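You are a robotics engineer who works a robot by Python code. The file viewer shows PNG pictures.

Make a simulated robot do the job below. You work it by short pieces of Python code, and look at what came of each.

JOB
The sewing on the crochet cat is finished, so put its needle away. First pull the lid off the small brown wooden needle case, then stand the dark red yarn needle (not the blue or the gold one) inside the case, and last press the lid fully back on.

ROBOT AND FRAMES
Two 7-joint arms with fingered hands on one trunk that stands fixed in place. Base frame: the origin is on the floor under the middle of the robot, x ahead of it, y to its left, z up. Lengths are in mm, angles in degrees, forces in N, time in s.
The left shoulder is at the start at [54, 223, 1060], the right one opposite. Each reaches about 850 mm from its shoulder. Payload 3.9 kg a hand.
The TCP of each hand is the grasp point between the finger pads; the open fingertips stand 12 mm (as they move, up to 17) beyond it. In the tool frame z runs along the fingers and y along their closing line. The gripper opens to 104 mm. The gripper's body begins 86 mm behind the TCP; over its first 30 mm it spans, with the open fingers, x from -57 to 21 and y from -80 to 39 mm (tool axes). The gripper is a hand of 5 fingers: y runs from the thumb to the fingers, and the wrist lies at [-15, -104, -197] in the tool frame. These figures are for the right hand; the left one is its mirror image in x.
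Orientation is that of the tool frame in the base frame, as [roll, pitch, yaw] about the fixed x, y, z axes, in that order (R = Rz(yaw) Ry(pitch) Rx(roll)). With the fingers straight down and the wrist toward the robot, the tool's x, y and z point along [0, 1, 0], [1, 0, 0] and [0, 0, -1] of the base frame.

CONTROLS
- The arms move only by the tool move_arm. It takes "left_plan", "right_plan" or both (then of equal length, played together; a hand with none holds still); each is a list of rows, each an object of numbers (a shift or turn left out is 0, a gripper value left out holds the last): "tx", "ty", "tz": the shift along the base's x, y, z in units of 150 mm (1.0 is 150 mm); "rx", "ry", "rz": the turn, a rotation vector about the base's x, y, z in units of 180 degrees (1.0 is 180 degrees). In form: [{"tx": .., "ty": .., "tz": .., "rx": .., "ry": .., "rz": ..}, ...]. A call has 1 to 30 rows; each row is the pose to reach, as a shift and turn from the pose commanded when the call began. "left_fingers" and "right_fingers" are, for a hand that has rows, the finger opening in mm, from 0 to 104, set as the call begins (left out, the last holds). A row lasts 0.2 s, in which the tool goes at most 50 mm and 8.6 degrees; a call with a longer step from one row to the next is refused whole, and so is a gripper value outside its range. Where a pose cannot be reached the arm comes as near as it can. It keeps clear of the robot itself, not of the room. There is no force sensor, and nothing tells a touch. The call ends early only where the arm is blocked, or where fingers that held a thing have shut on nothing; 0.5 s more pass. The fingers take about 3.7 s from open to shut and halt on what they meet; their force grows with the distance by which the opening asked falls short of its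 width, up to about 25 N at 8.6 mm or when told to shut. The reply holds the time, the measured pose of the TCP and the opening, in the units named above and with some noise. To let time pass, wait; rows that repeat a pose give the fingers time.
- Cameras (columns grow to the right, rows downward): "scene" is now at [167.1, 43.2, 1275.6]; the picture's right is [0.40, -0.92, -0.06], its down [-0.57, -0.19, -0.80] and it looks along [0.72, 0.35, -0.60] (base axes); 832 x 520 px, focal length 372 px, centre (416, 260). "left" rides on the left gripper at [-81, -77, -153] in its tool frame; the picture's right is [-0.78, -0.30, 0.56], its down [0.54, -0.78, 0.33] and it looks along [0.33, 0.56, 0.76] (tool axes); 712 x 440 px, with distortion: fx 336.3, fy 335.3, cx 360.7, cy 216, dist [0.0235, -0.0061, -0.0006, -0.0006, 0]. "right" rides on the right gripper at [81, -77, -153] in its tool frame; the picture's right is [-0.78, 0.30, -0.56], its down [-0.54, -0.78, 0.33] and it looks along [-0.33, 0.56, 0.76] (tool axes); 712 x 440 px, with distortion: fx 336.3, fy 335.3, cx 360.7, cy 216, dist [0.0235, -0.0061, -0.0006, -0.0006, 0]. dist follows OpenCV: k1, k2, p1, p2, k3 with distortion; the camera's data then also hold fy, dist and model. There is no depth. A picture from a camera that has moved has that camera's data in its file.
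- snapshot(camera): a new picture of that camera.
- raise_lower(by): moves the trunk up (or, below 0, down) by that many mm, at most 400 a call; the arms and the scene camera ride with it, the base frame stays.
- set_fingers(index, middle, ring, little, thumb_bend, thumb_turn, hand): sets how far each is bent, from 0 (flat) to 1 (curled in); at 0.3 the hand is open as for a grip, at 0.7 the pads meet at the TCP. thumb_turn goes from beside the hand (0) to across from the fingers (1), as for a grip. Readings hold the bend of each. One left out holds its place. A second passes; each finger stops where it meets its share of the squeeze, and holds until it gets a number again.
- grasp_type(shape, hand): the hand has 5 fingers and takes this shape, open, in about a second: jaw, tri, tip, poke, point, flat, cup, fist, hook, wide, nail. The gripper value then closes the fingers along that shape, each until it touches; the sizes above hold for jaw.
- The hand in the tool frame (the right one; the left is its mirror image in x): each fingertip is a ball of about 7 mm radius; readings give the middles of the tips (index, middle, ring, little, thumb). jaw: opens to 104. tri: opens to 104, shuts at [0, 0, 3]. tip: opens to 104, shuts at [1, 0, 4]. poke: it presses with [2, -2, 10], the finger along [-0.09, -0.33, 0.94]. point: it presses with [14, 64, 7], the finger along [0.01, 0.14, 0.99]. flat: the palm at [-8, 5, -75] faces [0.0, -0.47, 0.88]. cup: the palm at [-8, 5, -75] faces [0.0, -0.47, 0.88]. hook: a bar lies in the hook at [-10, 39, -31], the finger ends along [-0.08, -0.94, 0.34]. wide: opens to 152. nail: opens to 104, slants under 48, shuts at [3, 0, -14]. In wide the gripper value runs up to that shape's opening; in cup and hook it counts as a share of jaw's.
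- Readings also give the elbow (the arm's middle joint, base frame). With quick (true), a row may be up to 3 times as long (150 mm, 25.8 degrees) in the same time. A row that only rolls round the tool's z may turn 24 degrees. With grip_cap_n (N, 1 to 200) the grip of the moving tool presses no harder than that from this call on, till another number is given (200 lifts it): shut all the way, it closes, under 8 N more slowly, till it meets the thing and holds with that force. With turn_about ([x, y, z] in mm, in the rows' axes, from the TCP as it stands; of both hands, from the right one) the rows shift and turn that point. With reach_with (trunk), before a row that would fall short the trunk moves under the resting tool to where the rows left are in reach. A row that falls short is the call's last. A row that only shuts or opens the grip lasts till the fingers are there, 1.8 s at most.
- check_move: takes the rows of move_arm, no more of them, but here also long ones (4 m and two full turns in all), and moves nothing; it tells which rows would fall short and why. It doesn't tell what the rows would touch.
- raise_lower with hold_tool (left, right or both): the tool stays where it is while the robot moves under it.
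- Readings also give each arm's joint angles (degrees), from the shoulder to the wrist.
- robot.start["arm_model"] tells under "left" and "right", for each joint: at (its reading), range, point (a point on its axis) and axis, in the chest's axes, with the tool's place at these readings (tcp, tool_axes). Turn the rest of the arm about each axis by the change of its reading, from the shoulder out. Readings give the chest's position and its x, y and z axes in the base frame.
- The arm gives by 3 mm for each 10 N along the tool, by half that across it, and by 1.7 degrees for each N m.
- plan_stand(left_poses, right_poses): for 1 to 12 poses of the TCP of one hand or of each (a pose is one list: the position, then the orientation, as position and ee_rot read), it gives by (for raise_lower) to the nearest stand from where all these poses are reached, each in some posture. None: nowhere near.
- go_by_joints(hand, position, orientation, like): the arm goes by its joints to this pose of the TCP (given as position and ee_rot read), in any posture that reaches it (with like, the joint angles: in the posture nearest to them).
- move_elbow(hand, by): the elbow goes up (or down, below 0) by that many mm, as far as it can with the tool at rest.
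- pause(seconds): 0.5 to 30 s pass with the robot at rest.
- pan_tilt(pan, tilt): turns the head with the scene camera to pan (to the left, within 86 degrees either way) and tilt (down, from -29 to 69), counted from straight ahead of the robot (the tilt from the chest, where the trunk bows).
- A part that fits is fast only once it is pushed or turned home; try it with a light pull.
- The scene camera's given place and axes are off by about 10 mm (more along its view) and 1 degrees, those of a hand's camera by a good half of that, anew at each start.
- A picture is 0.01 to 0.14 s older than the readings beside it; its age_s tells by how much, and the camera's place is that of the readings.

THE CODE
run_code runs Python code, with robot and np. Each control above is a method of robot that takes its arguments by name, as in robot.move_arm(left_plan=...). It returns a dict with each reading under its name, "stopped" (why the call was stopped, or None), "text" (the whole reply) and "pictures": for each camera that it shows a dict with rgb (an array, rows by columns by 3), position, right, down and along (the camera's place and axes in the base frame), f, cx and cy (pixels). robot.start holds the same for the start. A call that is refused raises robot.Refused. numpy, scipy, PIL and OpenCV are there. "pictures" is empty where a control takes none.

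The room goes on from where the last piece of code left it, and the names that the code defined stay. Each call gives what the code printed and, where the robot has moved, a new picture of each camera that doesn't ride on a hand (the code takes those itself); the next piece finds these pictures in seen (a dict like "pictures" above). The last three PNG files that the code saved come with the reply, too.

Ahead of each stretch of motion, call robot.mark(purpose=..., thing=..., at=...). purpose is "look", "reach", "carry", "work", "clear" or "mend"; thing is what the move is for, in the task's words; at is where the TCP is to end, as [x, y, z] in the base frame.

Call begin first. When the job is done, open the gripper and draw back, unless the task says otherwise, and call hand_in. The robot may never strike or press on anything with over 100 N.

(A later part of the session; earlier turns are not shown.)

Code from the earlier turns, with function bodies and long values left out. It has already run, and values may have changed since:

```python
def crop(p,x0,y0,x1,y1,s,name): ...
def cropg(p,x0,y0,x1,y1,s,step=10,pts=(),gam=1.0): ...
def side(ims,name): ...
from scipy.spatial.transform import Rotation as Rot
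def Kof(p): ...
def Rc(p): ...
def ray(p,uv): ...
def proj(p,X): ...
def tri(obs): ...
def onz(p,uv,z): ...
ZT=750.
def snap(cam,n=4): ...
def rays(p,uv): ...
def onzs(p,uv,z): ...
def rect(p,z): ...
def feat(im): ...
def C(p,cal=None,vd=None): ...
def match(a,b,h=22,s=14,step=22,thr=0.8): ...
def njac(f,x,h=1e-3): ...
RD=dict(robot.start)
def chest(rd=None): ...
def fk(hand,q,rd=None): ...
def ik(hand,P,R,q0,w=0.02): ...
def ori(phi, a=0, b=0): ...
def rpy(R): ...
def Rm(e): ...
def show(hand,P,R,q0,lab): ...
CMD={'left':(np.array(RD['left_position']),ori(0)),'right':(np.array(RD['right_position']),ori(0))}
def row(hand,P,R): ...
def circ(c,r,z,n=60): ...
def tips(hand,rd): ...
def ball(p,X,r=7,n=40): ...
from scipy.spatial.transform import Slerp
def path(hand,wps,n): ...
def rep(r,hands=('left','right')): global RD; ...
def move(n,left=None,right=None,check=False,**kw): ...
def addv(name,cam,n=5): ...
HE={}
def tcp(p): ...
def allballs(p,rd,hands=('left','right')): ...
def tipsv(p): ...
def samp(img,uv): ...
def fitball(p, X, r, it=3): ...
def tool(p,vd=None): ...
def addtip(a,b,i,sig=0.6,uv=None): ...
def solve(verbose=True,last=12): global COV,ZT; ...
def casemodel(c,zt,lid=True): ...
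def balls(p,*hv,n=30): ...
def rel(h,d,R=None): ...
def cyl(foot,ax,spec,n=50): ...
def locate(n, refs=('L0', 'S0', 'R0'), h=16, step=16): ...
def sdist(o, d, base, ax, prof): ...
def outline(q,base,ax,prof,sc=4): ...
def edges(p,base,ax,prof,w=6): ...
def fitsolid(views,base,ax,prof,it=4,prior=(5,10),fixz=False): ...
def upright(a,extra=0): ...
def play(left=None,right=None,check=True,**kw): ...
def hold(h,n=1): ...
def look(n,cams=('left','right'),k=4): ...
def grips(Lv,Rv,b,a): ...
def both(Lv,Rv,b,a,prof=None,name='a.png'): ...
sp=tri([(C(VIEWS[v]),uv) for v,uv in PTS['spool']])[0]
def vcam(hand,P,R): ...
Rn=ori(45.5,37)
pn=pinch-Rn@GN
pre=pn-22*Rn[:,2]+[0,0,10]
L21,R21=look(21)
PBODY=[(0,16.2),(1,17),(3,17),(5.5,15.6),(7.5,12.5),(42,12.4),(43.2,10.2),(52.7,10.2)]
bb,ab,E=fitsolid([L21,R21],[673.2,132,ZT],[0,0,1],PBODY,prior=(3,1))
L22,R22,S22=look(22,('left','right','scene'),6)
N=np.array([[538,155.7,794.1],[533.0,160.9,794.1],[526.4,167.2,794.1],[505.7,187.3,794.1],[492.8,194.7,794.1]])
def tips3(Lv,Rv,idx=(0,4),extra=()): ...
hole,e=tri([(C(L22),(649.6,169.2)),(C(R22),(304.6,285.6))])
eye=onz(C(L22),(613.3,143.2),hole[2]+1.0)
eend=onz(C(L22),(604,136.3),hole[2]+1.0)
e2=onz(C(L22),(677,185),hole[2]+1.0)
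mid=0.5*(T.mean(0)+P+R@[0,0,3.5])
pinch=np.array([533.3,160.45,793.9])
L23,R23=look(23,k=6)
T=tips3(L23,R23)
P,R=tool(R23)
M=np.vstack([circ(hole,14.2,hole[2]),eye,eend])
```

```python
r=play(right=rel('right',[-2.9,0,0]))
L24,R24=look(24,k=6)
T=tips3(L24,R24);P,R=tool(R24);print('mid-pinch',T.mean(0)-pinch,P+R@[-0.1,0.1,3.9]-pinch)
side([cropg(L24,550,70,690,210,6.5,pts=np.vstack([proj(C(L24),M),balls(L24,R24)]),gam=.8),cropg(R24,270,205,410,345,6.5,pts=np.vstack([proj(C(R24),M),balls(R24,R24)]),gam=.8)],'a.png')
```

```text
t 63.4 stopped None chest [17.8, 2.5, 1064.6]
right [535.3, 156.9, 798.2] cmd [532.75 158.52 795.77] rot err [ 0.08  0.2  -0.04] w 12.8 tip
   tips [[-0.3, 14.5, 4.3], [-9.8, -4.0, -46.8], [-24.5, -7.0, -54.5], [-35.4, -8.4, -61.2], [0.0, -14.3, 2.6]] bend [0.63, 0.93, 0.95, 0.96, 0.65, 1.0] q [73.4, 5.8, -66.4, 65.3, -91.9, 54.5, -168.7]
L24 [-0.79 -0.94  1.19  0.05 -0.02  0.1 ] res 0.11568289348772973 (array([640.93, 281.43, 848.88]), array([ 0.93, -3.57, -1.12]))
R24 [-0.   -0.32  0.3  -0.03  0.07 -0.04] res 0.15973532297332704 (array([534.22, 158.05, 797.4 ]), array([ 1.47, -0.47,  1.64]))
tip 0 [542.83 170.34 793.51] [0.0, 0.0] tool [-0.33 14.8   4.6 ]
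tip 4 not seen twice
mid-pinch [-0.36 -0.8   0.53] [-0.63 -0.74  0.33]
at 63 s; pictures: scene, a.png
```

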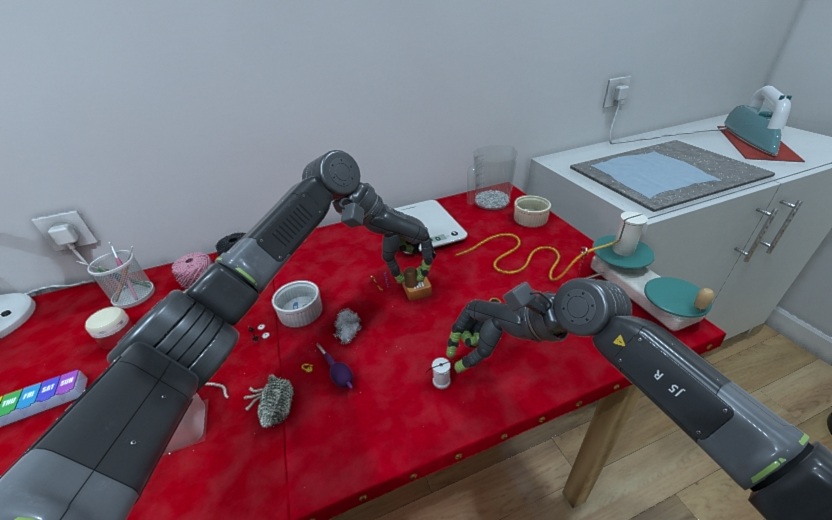

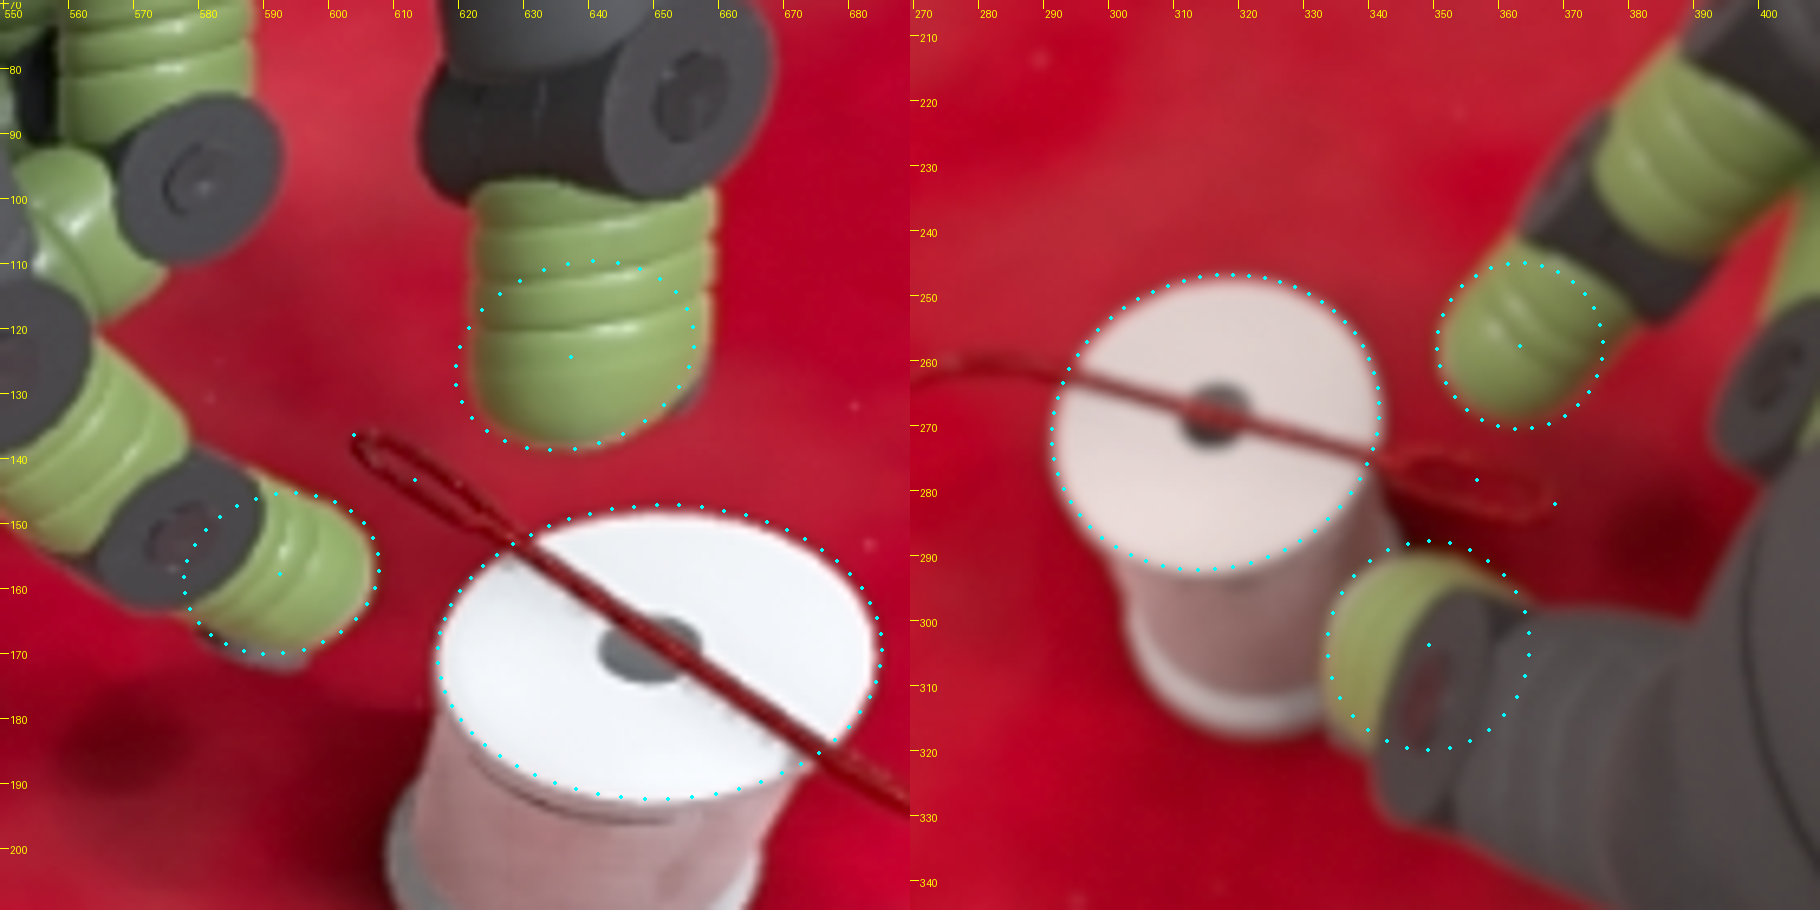

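```python
r=play(right=rel('right',[0.3,0.3,-0.3])*5,right_fingers=0,grip_cap_n=5)
L25,R25=look(25,k=6)
side([cropg(L25,550,70,712,230,6,gam=.8),cropg(R25,250,205,410,345,6,gam=.8)],'a.png')
```

```text
t 65.2 stopped None chest [17.9, 2.6, 1064.5]
right [532.5, 158.3, 795.8] cmd [533.05 158.82 795.47] rot err [ 0.08  0.2  -0.04] w 0.0 tip
   tips [[1.3, 5.1, 4.7], [-8.7, -1.7, -56.8], [-25.0, -7.1, -62.9], [-35.2, -7.3, -68.2], [-0.3, -5.7, 3.2]] bend [0.69, 0.99, 1.0, 1.0, 0.7, 1.0] q [73.2, 5.8, -66.5, 65.5, -92.0, 54.3, -168.6]
L25 [-0.7  -0.22 -0.09  0.15 -0.02  0.04] res 0.11568535639488255 (array([641.18, 281.83, 849.37]), array([ 1.18, -3.17, -0.63]))
R25 [-1.11  0.2   0.51 -0.01  0.09  0.01] res 0.14549846720966012 (array([533.27, 158.87, 795.86]), array([0.22, 0.05, 0.4 ]))
at 65 s; pictures: scene, a.png
```

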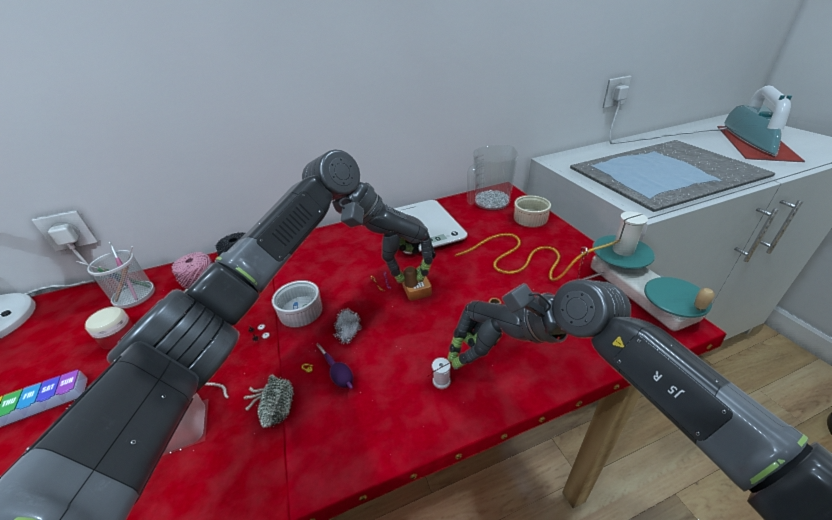

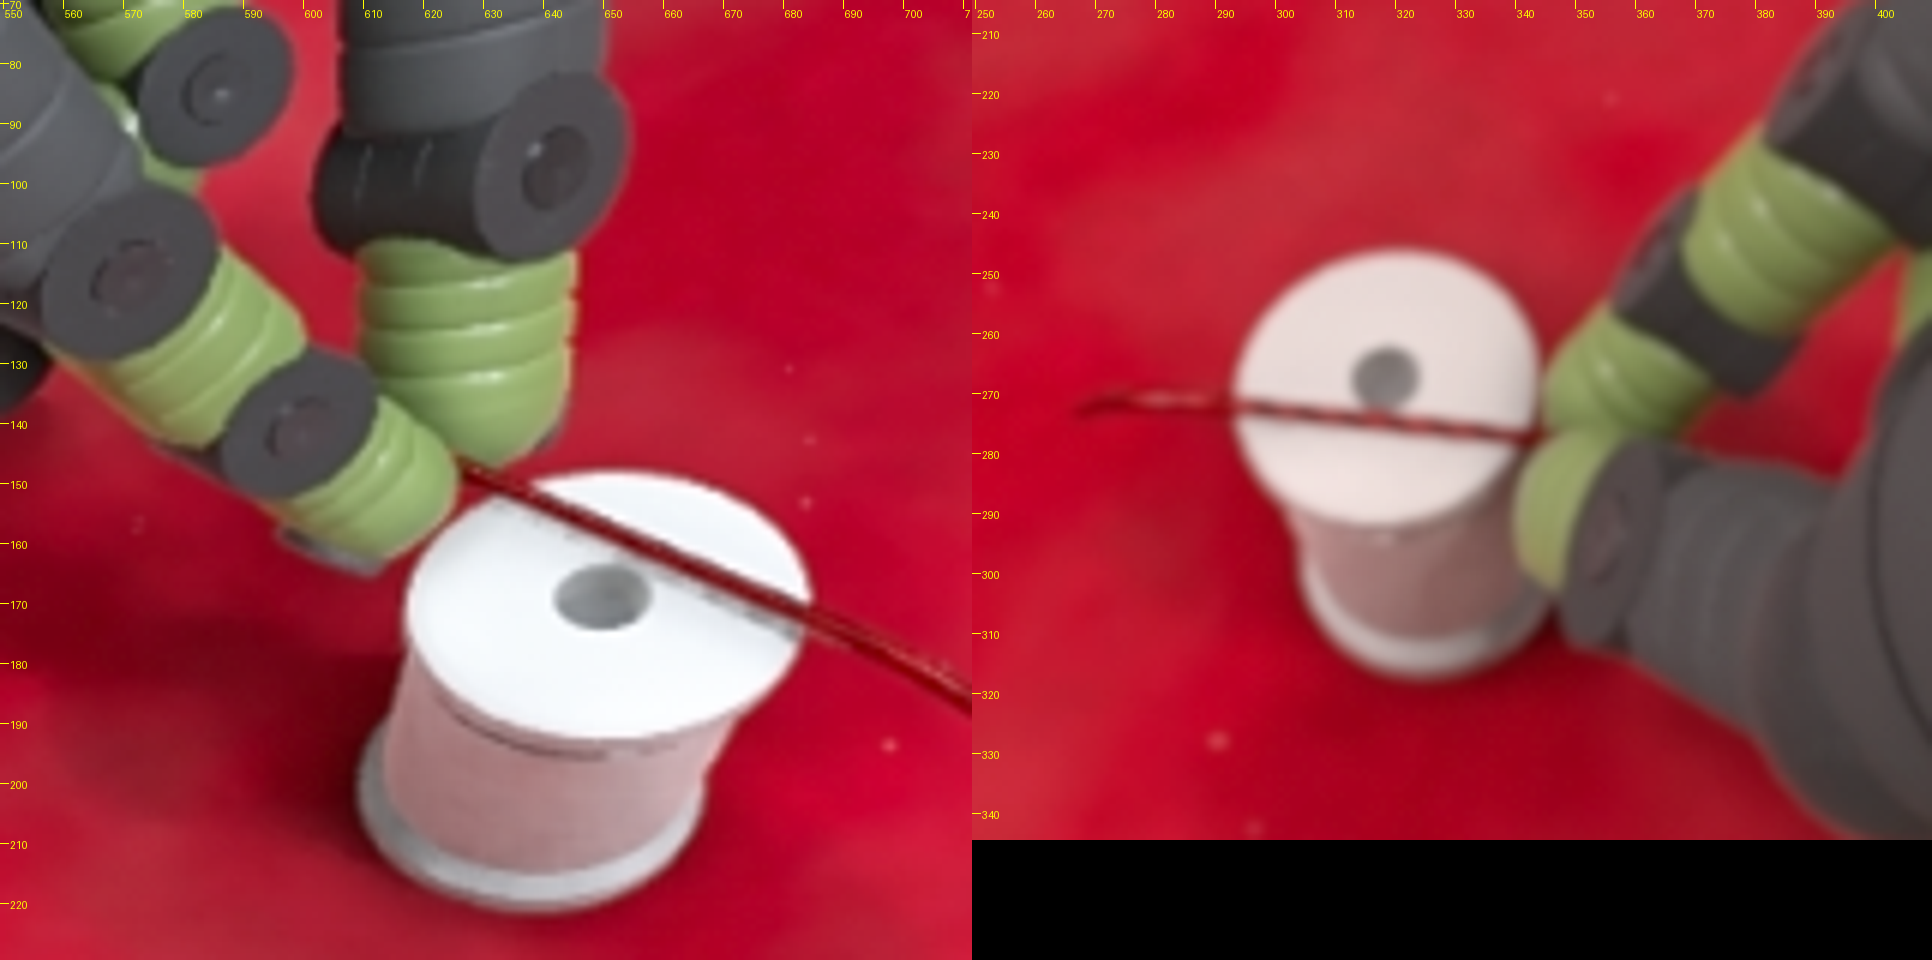

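```python
robot.mark(purpose='carry',thing='dark red yarn needle',at=[674,132,820])
r=play(right=path('right',rel('right',[0,0,24]),5))
L26,R26=look(26,k=6)
side([cropg(L26,560,40,712,200,6,gam=.8),cropg(R26,250,205,410,345,6,gam=.8)],'a.png')
```

```text
t 66.6 stopped None chest [17.9, 2.6, 1064.6]
right [533.7, 158.5, 818.5] cmd [533.05 158.82 819.47] rot err [ 0.08  0.2  -0.04] w 0.0 tip
   tips [[1.3, 5.1, 4.7], [-8.5, -3.4, -56.6], [-25.2, -6.2, -64.1], [-36.8, -6.7, -68.8], [-0.3, -5.7, 3.2]] bend [0.69, 1.0, 1.0, 1.0, 0.7, 1.0] q [75.3, 6.2, -66.1, 67.0, -91.8, 55.7, -166.2]
L26 [-0.76 -0.19 -0.1   0.15 -0.02  0.04] res 0.11867569626729459 (array([641.14, 281.87, 849.41]), array([ 1.14, -3.13, -0.59]))
R26 [-0.26 -0.1   1.39  0.03  0.14 -0.03] res 0.17029989208585777 (array([533.4 , 159.33, 819.25]), array([ 0.36,  0.51, -0.22]))
at 67 s; pictures: scene, a.png
```

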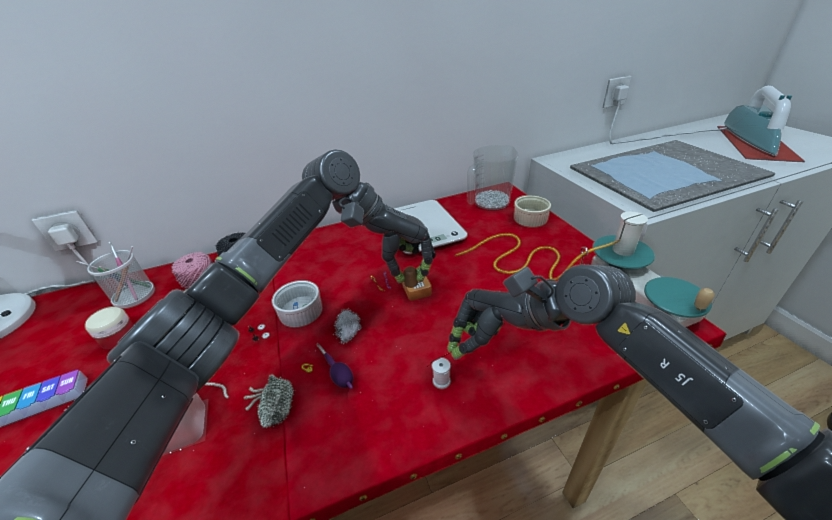

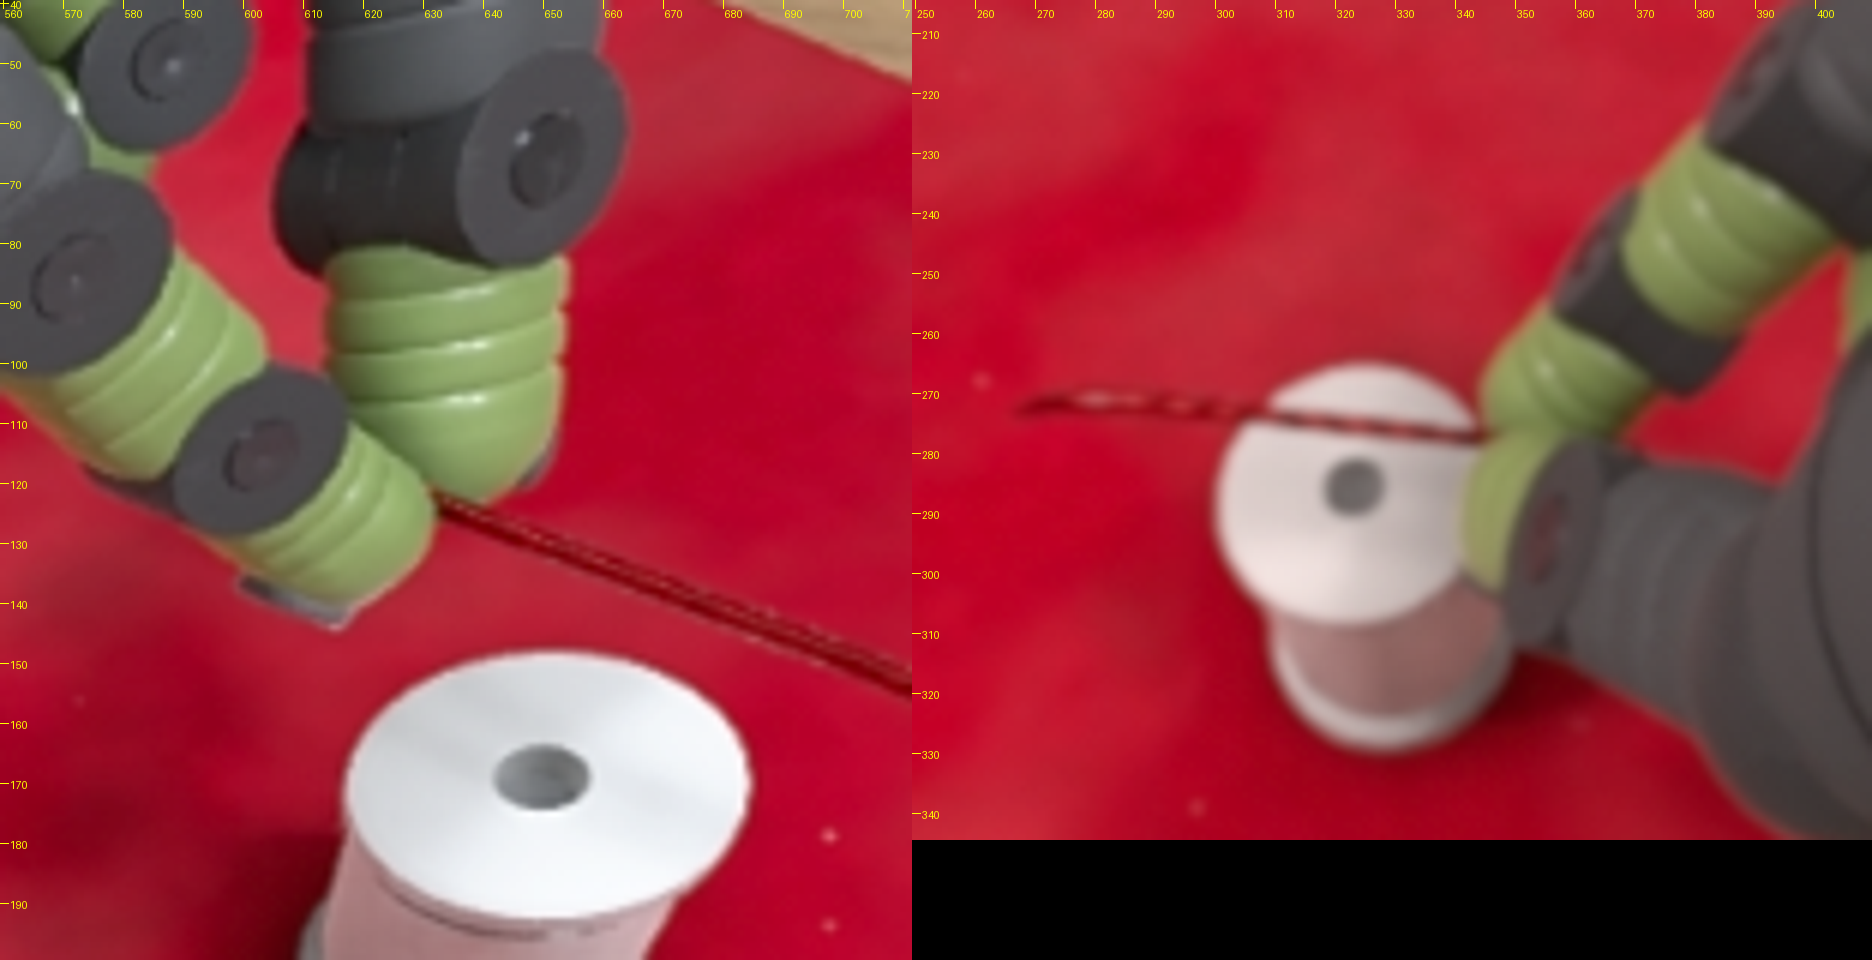

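```python
def online(p,uv,q,line):
    o2,d2=rays(C(q),line);n=np.cross(d2[0],d2[1]);o,d=ray(C(p),uv);return o+d*((o2-o)@n)/(d@n)
ln=[(633,123),(711,152.8)]
A_,B_=online(R26,(343,277.2),L26,ln),online(R26,(284,271.2),L26,ln);dn=(B_-A_)/np.linalg.norm(B_-A_)
P,R=tool(R26);g=P+R@[0.4,0,4.0];g=A_+dn*((g-A_)@dn)
o,d=ray(C(R26),(267,273.2));tipw=o+d*((g+dn*52-o)@dn)/(d@dn)
print(A_,B_,dn,'grip',R.T@(g-P),'tip',tipw,tipw-g-dn*52,online(R26,(267,273.2),L26,ln))
gT=R.T@(g-P);dT=R.T@dn;print(dT)
Ri=ori(62,-53);Ri=upright(-Ri@dT)@Ri;print(Ri@dT,rpy(Ri))
CB=bb[:2];ZR=ZT+52.6
ph=np.r_[CB,ZR+52+13]-Ri@gT;pi_=np.r_[CB,ZR+14]-Ri@gT
print('cam',pi_+Ri@HE['right'][0],'wrist',pi_+Ri@[-15,-104,-197],'knuckles',[pi_+Ri@np.array(k) for k in ([3,30,-35],[-45,30,-55],[10,25,-80],[-55,25,-86])])
print('left tips',tips('left',RD)[[0,1,4]])
Rm_=Slerp([0,1],Rot.from_matrix([Rn,Ri]))([.12,.55]).as_matrix()
wr=[(CMD['right'][0]+[8,0,28],Rm_[0]),([610,143,882],Rm_[1]),(ph,Ri)]
pp_=path('right',wr,22)
print('min tip z',[(p+R@(gT+52*dT)).round(0).tolist() for p,R in pp_[::2]])
print(robot.check_move(right_plan=[row('right',*s) for s in pp_+[(pi_,Ri)]])['text'])
```

```text
[525.95 165.07 817.69] [498.93 183.64 818.64] [-0.82  0.57  0.03] grip [1.1  0.03 3.03] tip [489.7  192.69 809.07] [ 1.03  2.   -9.92] [490.19 188.05 816.93]
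[ 0.8  -0.18  0.57]
[-0.  0. -1.] [162.94  53.34 138.31]
cam [483.13 142.89 827.9 ] wrist [479.83  93.53 925.35] knuckles [array([657.84, 170.18, 841.92]), array([663.89, 156.94, 891.84]), array([617.87, 181.7 , 861.11]), array([642.24, 157.63, 916.68])]
left tips [[643.76 265.42 845.26]
 [656.56 275.92 843.92]
 [630.6  296.82 846.02]]
min tip z [[489.0, 190.0, 823.0], [494.0, 189.0, 834.0], [503.0, 188.0, 839.0], [521.0, 183.0, 842.0], [544.0, 175.0, 844.0], [570.0, 166.0, 842.0], [594.0, 158.0, 836.0], [617.0, 150.0, 831.0], [638.0, 144.0, 826.0], [656.0, 138.0, 822.0], [669.0, 134.0, 817.0]]
every row is in reach
right fingertips at the last pose, as now bent (base frame): [[678.0, 136.0, 817.0], [632.0, 143.0, 859.0], [632.0, 136.0, 875.0], [634.0, 133.0, 887.0], [672.0, 126.0, 816.0]]
at 67 s; pictures: scene
```

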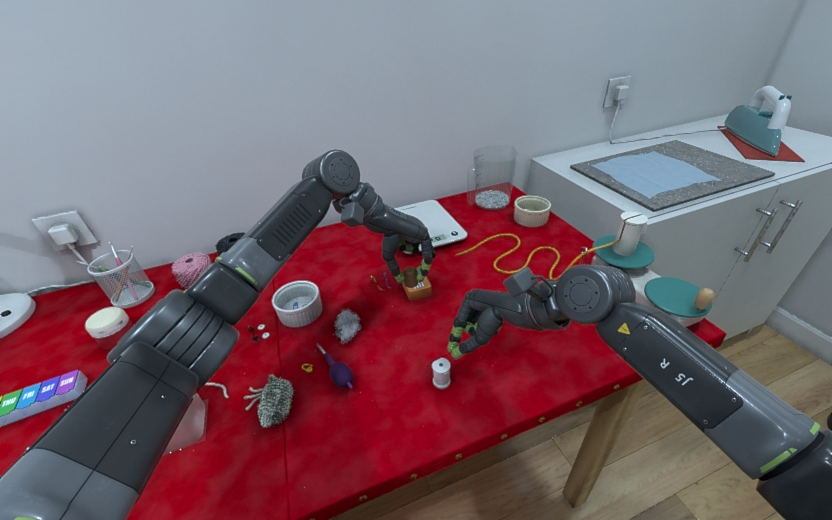

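```python
Ri=ori(76,-53);Ri=upright(-Ri@dT,-2)@Ri
ph=np.r_[CB,ZR+52+13]-Ri@gT;pi_=np.r_[CB,ZR+14]-Ri@gT
print('cam',pi_+Ri@HE['right'][0])
Rm_=Slerp([0,1],Rot.from_matrix([Rn,Ri]))([.12,.55]).as_matrix()
pp_=path('right',[(CMD['right'][0]+[8,0,28],Rm_[0]),([610,143,882],Rm_[1]),(ph,Ri)],23)
t=robot.check_move(right_plan=[row('right',*s) for s in pp_+[(pi_,Ri)]])['text'];print(t)
assert 'every row' in t
r=play(right=pp_)
L27,R27=look(27,k=6)
P,R=tool(R27);N=np.array([P+R@(gT+s*dT) for s in (0,20,40,52)]);M=np.vstack([N,circ(CB,8.2,ZR,24)])
side([cropg(L27,340,20,460,170,7,pts=proj(C(L27),M),gam=.7),cropg(R27,170,220,380,350,5,pts=proj(C(R27),M),gam=.7)],'a.png')
crop(R27,0,0,712,440,2,'r.png')
```

```text
cam [486.42  96.8  831.58]
right hand would fall short: row 24 (row 24: joint 5 at its end (1 is at the shoulder); short by 7.0 mm and 0.0 degrees; another posture of the arm reaches the last pose; with reach_with the robot looks for a place from which the rows are in reach)
right fingertips at the last pose, as now bent (base frame): [[677.0, 137.0, 817.0], [631.0, 133.0, 859.0], [633.0, 127.0, 876.0], [636.0, 125.0, 888.0], [674.0, 126.0, 817.0]]
Traceback (most recent call last):
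  File "code47", line 8, in <module>
    assert 'every row' in t
           ^^^^^^^^^^^^^^^^
AssertionError
at 67 s; pictures: scene
```

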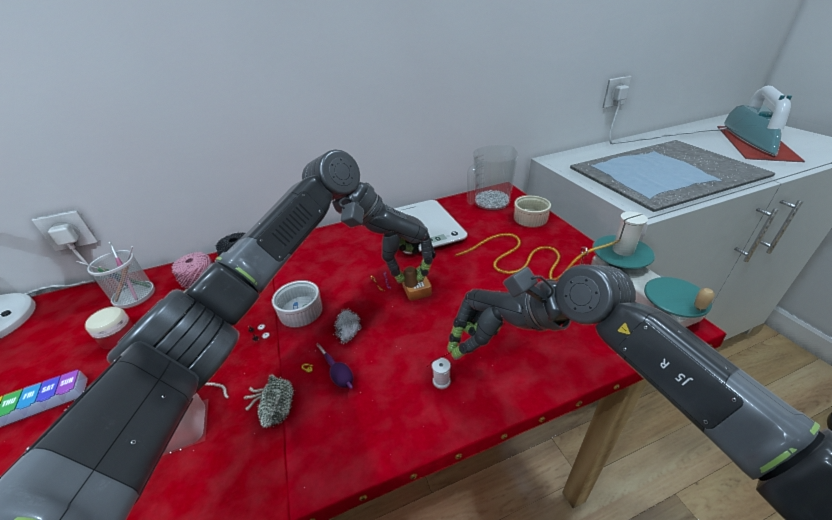

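```python
for phi,ex in ((66,-2),(70,-2),(66,-5),(70,-5),(74,-5),(70,-7)):
    Ri=ori(phi,-53);Ri=upright(-Ri@dT,ex)@Ri
    ph=np.r_[CB,ZR+52+13]-Ri@gT;pi_=np.r_[CB,ZR+10]-Ri@gT
    Rm_=Slerp([0,1],Rot.from_matrix([Rn,Ri]))([.12,.55]).as_matrix()
    pp_=path('right',[(CMD['right'][0]+[8,0,28],Rm_[0]),([610,143,882],Rm_[1]),(ph,Ri)],23)
    print(phi,ex,'cam',pi_+Ri@HE['right'][0],robot.check_move(right_plan=[row('right',*s) for s in pp_+[(pi_,Ri)]])['text'][:110])
    q=np.array(RD['right_joint angles'])
    for s in pp_[::3]+[(pi_,Ri)]: q=ik('right',*s,q)[0]
    print(q)
```

```text
66 -2 cam [483.11 129.93 827.58] every row is in reach
right fingertips at the last pose, as now bent (base frame): [[677.0, 136.0, 813.0], [63
[ 103.5    -7.92 -124.12   68.79 -159.77   44.03 -129.14]
70 -2 cam [483.74 116.61 827.58] every row is in reach
right fingertips at the last pose, as now bent (base frame): [[677.0, 136.0, 813.0], [63
[ 103.37   -5.68 -123.55   70.23 -163.     40.25 -129.46]
66 -5 cam [483.61 130.72 833.07] every row is in reach
right fingertips at the last pose, as now bent (base frame): [[677.0, 136.0, 813.0], [63
[ 103.55   -8.41 -122.93   67.43 -154.72   43.46 -135.55]
70 -5 cam [484.18 117.43 833.07] every row is in reach
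right fingertips at the last pose, as now bent (base frame): [[677.0, 136.0, 813.0], [63
[ 103.31   -6.1  -122.16   68.98 -157.52   39.81 -136.54]
74 -5 cam [485.68 104.22 833.07] every row is in reach
right fingertips at the last pose, as now bent (base frame): [[677.0, 137.0, 813.0], [63
[ 102.09   -3.4  -119.86   70.1  -160.15   36.25 -139.52]
70 -7 cam [484.56 118.12 836.69] every row is in reach
right fingertips at the last pose, as now bent (base frame): [[677.0, 136.0, 812.0], [63
[ 103.92   -6.88 -122.41   68.03 -153.55   39.36 -140.11]
at 67 s; pictures: scene
```

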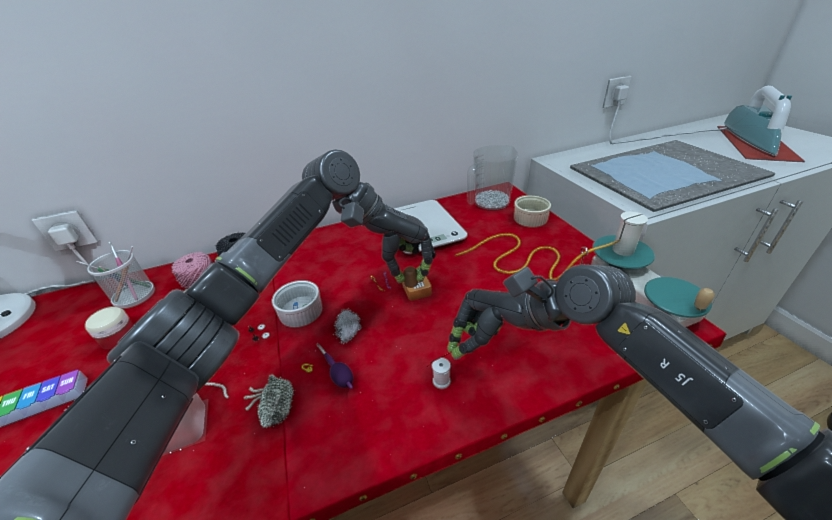

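```python
Ri=ori(69,-53);Ri=upright(-Ri@dT,-4.5)@Ri
ph=np.r_[CB,ZR+13+8]-Ri@(gT+44*dT)
Rm_=Slerp([0,1],Rot.from_matrix([Rn,Ri]))([.12,.55]).as_matrix()
pp_=path('right',[(CMD['right'][0]+[8,0,28],Rm_[0]),([610,143,882],Rm_[1]),(ph,Ri)],23)
r=play(right=pp_)
L27,R27=look(27,k=6)
P,R=tool(R27);N=np.array([P+R@(gT+s*dT) for s in (0,20,40,52)]);M=np.vstack([N,circ(CB,8.2,ZR,24)]);print(N)
side([cropg(L27,340,20,460,170,7,pts=proj(C(L27),M),gam=.7),cropg(R27,170,220,380,350,5,pts=proj(C(R27),M),gam=.7)],'a.png')
crop(R27,0,0,712,440,2,'r.png')
```

```text
t 71.8 stopped None chest [18.0, 2.9, 1064.1]
right [674.1, 134.5, 869.7] cmd [674.03 135.64 870.  ] rot err [ 0.09  0.05 -0.  ] w 0.0 tip
   tips [[1.3, 5.1, 4.7], [-8.5, -3.4, -56.6], [-25.0, -4.5, -63.9], [-36.8, -6.7, -68.8], [-0.3, -5.7, 3.2]] bend [0.69, 1.0, 1.0, 1.0, 0.7, 1.0] q [100.2, -1.3, -104.9, 72.0, -153.9, 46.6, -155.3]
L27 [-0.76 -0.39 -0.23  0.13 -0.01  0.06] res 0.155488135404923 (array([641.03, 281.79, 849.91]), array([ 1.03, -3.21, -0.09]))
R27 [-1.   -1.83  0.3  -0.11 -0.01 -0.06] res 0.17573332073133247 (array([674.07, 134.65, 868.9 ]), array([ 0.04, -0.99, -1.1 ]))
[[675.84 134.28 866.24]
 [674.98 132.92 846.3 ]
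 [674.12 131.56 826.37]
 [673.61 130.75 814.41]]
at 72 s; pictures: scene, a.png, r.png
```

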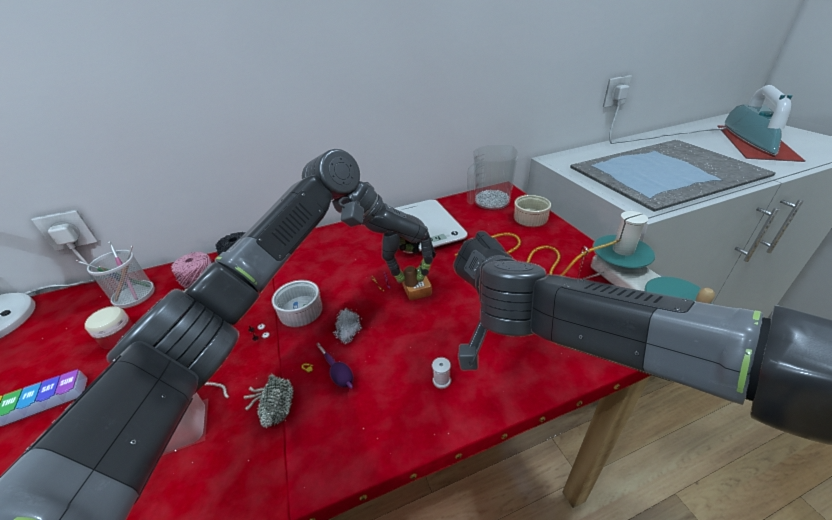

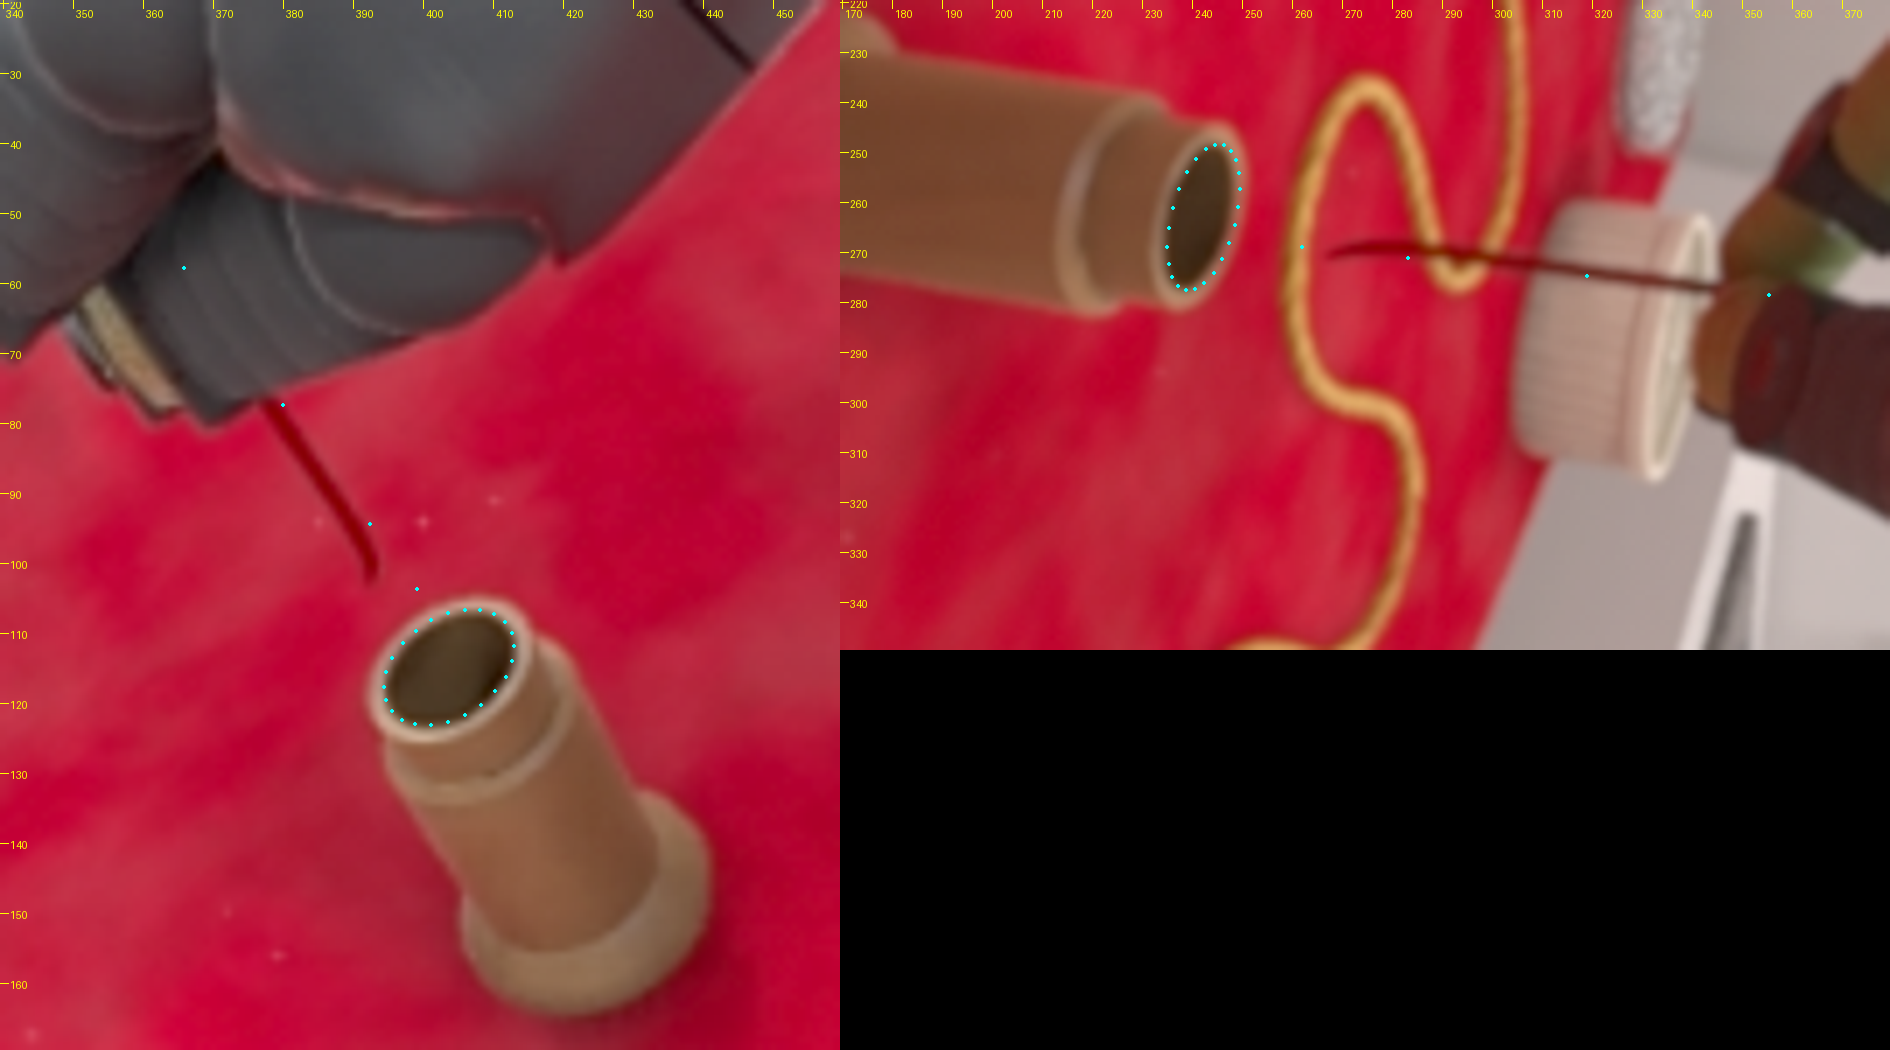

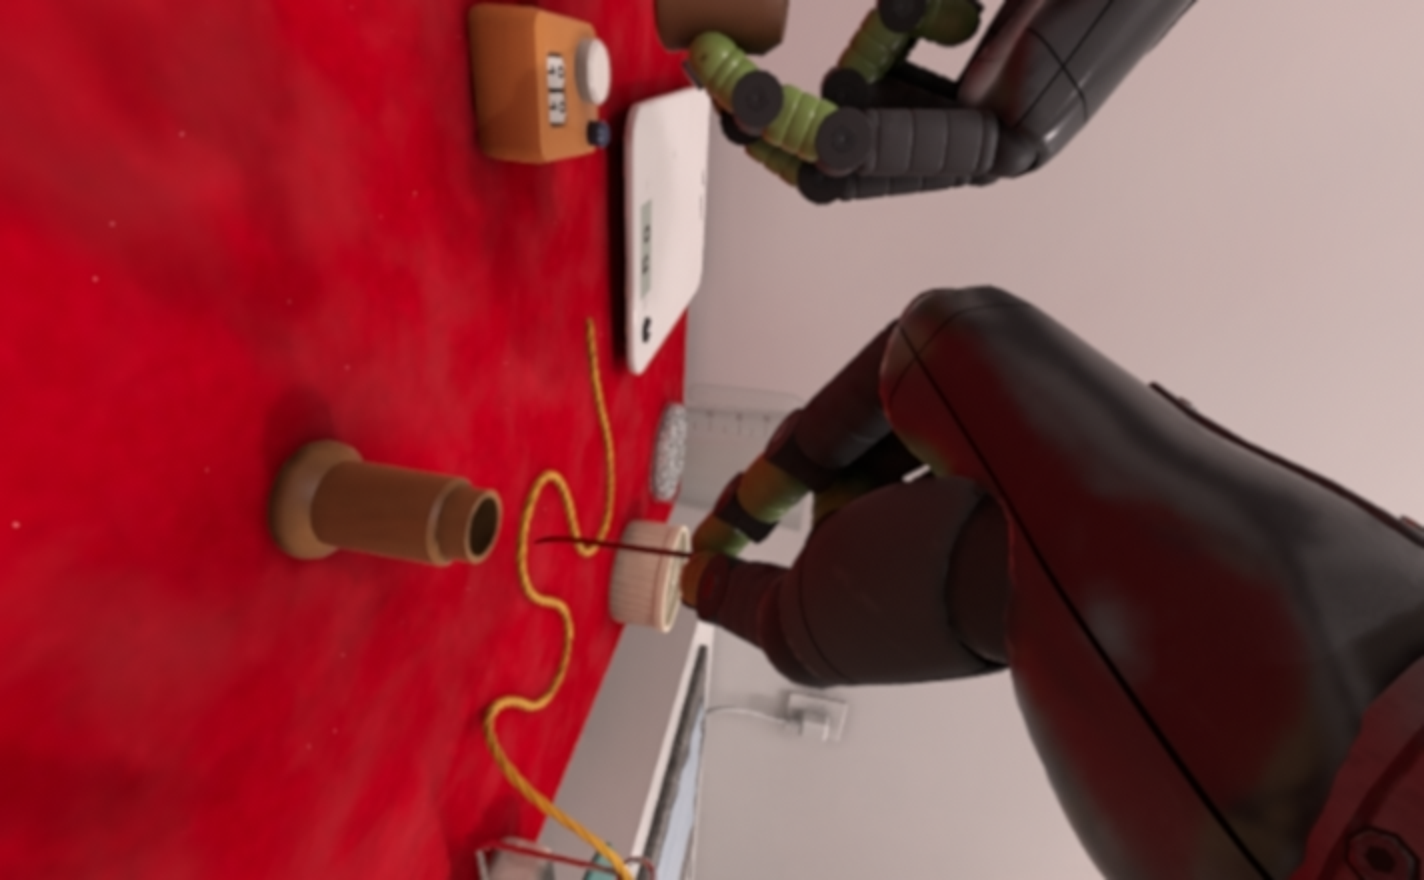

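```python
tp,e=tri([(C(L27),(392.5,102.3)),(C(R27),(267.3,270.7))]);print('tip',tp,e)
sh=online(R27,(320,274.3),L27,[(378,77),(390.5,94.5)]);print('shaft',sh)
g=N[0]+[0.6,0,0]
d1=np.r_[CB-tp[:2],-10];d2=np.r_[CB-0.5*(tp[:2]+g[:2]),ZR+12.5-g[2]];print(d1,d2)
r=play(right=path('right',[(CMD['right'][0]+d1,Ri),(CMD['right'][0]+d2,Ri)],9))
L28,R28=look(28,k=6)
M=circ(CB,8.2,ZR,24)
side([cropg(L28,340,50,480,190,6,pts=proj(C(L28),M),gam=.7),cropg(R28,210,220,400,350,5,pts=proj(C(R28),M),gam=.6)],'a.png')
```

```text
tip [678.76 130.34 815.98] [0.3, 0.3]
shaft [675.93 133.31 846.6 ]
[ -4.67   1.94 -10.  ] [ -3.5   -0.03 -51.26]
t 73.9 stopped None chest [17.9, 3.0, 1064.6]
right [670.5, 134.0, 818.6] cmd [670.53 135.62 818.75] rot err [-0.07  0.14  0.06] w 0.0 tip
   tips [[1.3, 5.1, 4.7], [-8.5, -3.4, -56.6], [-25.0, -4.5, -63.9], [-36.8, -6.7, -68.8], [-0.3, -5.7, 3.2]] bend [0.69, 1.0, 1.0, 1.0, 0.7, 1.0] q [92.3, -1.6, -103.4, 69.9, -162.4, 46.4, -154.1]
L28 [-0.92 -0.16 -0.13  0.15  0.02  0.05] res 0.13957178622086422 (array([641.27, 282.03, 849.44]), array([ 1.27, -2.97, -0.56]))
R28 [-0.99 -0.85  1.54 -0.15 -0.13 -0.13] res 0.18382845476475934 (array([670.22, 134.98, 818.16]), array([-0.31, -0.63, -0.59]))
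at 74 s; pictures: scene, a.png
```

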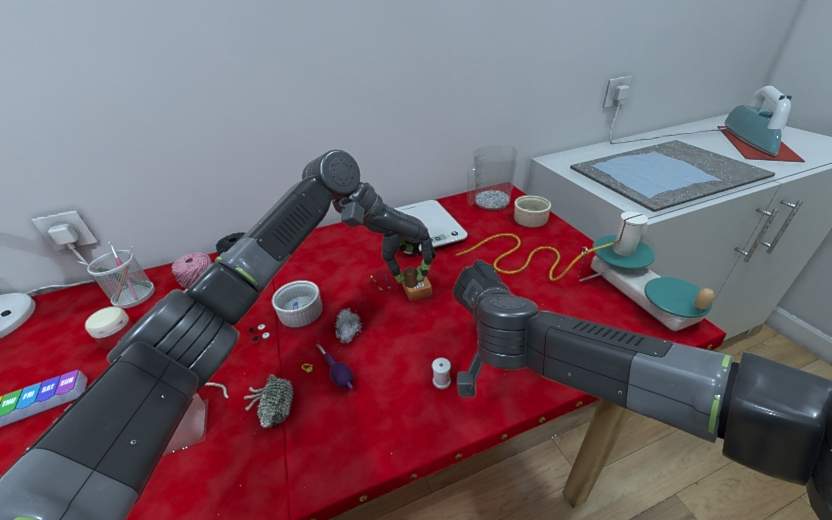

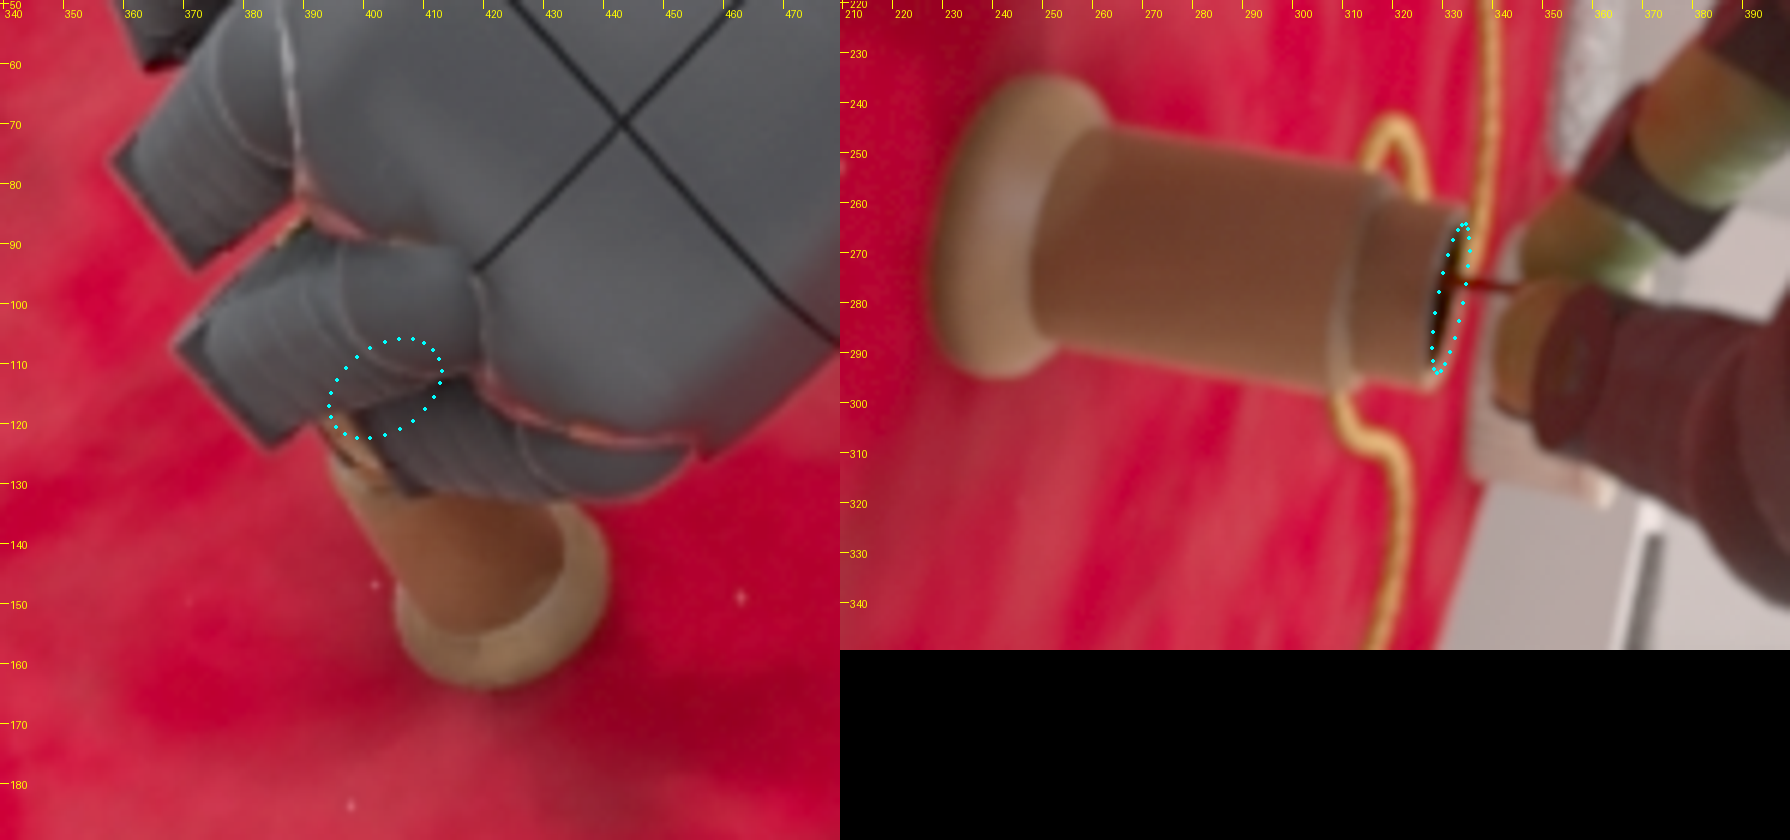

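```python
robot.mark(purpose='clear',thing='dark red yarn needle',at=[680,55,832])
r=play(right=hold('right',2),right_fingers=17)
R29=snap('right')
Rr=ori(5,52)
Rm_=Slerp([0,1],Rot.from_matrix([Ri,Rr]))([.06,.5]).as_matrix()
pp_=path('right',[(CMD['right'][0]+[-3,-4,36],Rm_[0]),([668,85,872],Rm_[1]),([680,55,832],Rr)],21)
cropg(R29,210,220,400,350,5,gam=.6).save('b.png')
print(robot.check_move(right_plan=[row('right',*s) for s in pp_])['text'])
```

```text
t 75.7 stopped None chest [17.9, 2.9, 1064.6]
right [670.5, 133.7, 818.6] cmd [670.53 135.62 818.75] rot err [ 0.24  0.2  -0.02] w 17.7 tip
   tips [[0.4, 15.4, 3.9], [-8.6, -2.6, -47.5], [-25.3, -7.5, -55.7], [-37.1, -7.8, -63.2], [-0.2, -16.9, 2.9]] bend [0.62, 0.94, 0.96, 0.97, 0.63, 1.0] q [92.3, -1.5, -103.4, 69.9, -162.3, 46.4, -154.1]
every row is in reach
right fingertips at the last pose, as now bent (base frame): [[696.0, 59.0, 830.0], [681.0, 11.0, 854.0], [678.0, -5.0, 847.0], [679.0, -18.0, 841.0], [663.0, 56.0, 830.0]]
at 76 s; pictures: scene, b.png
```

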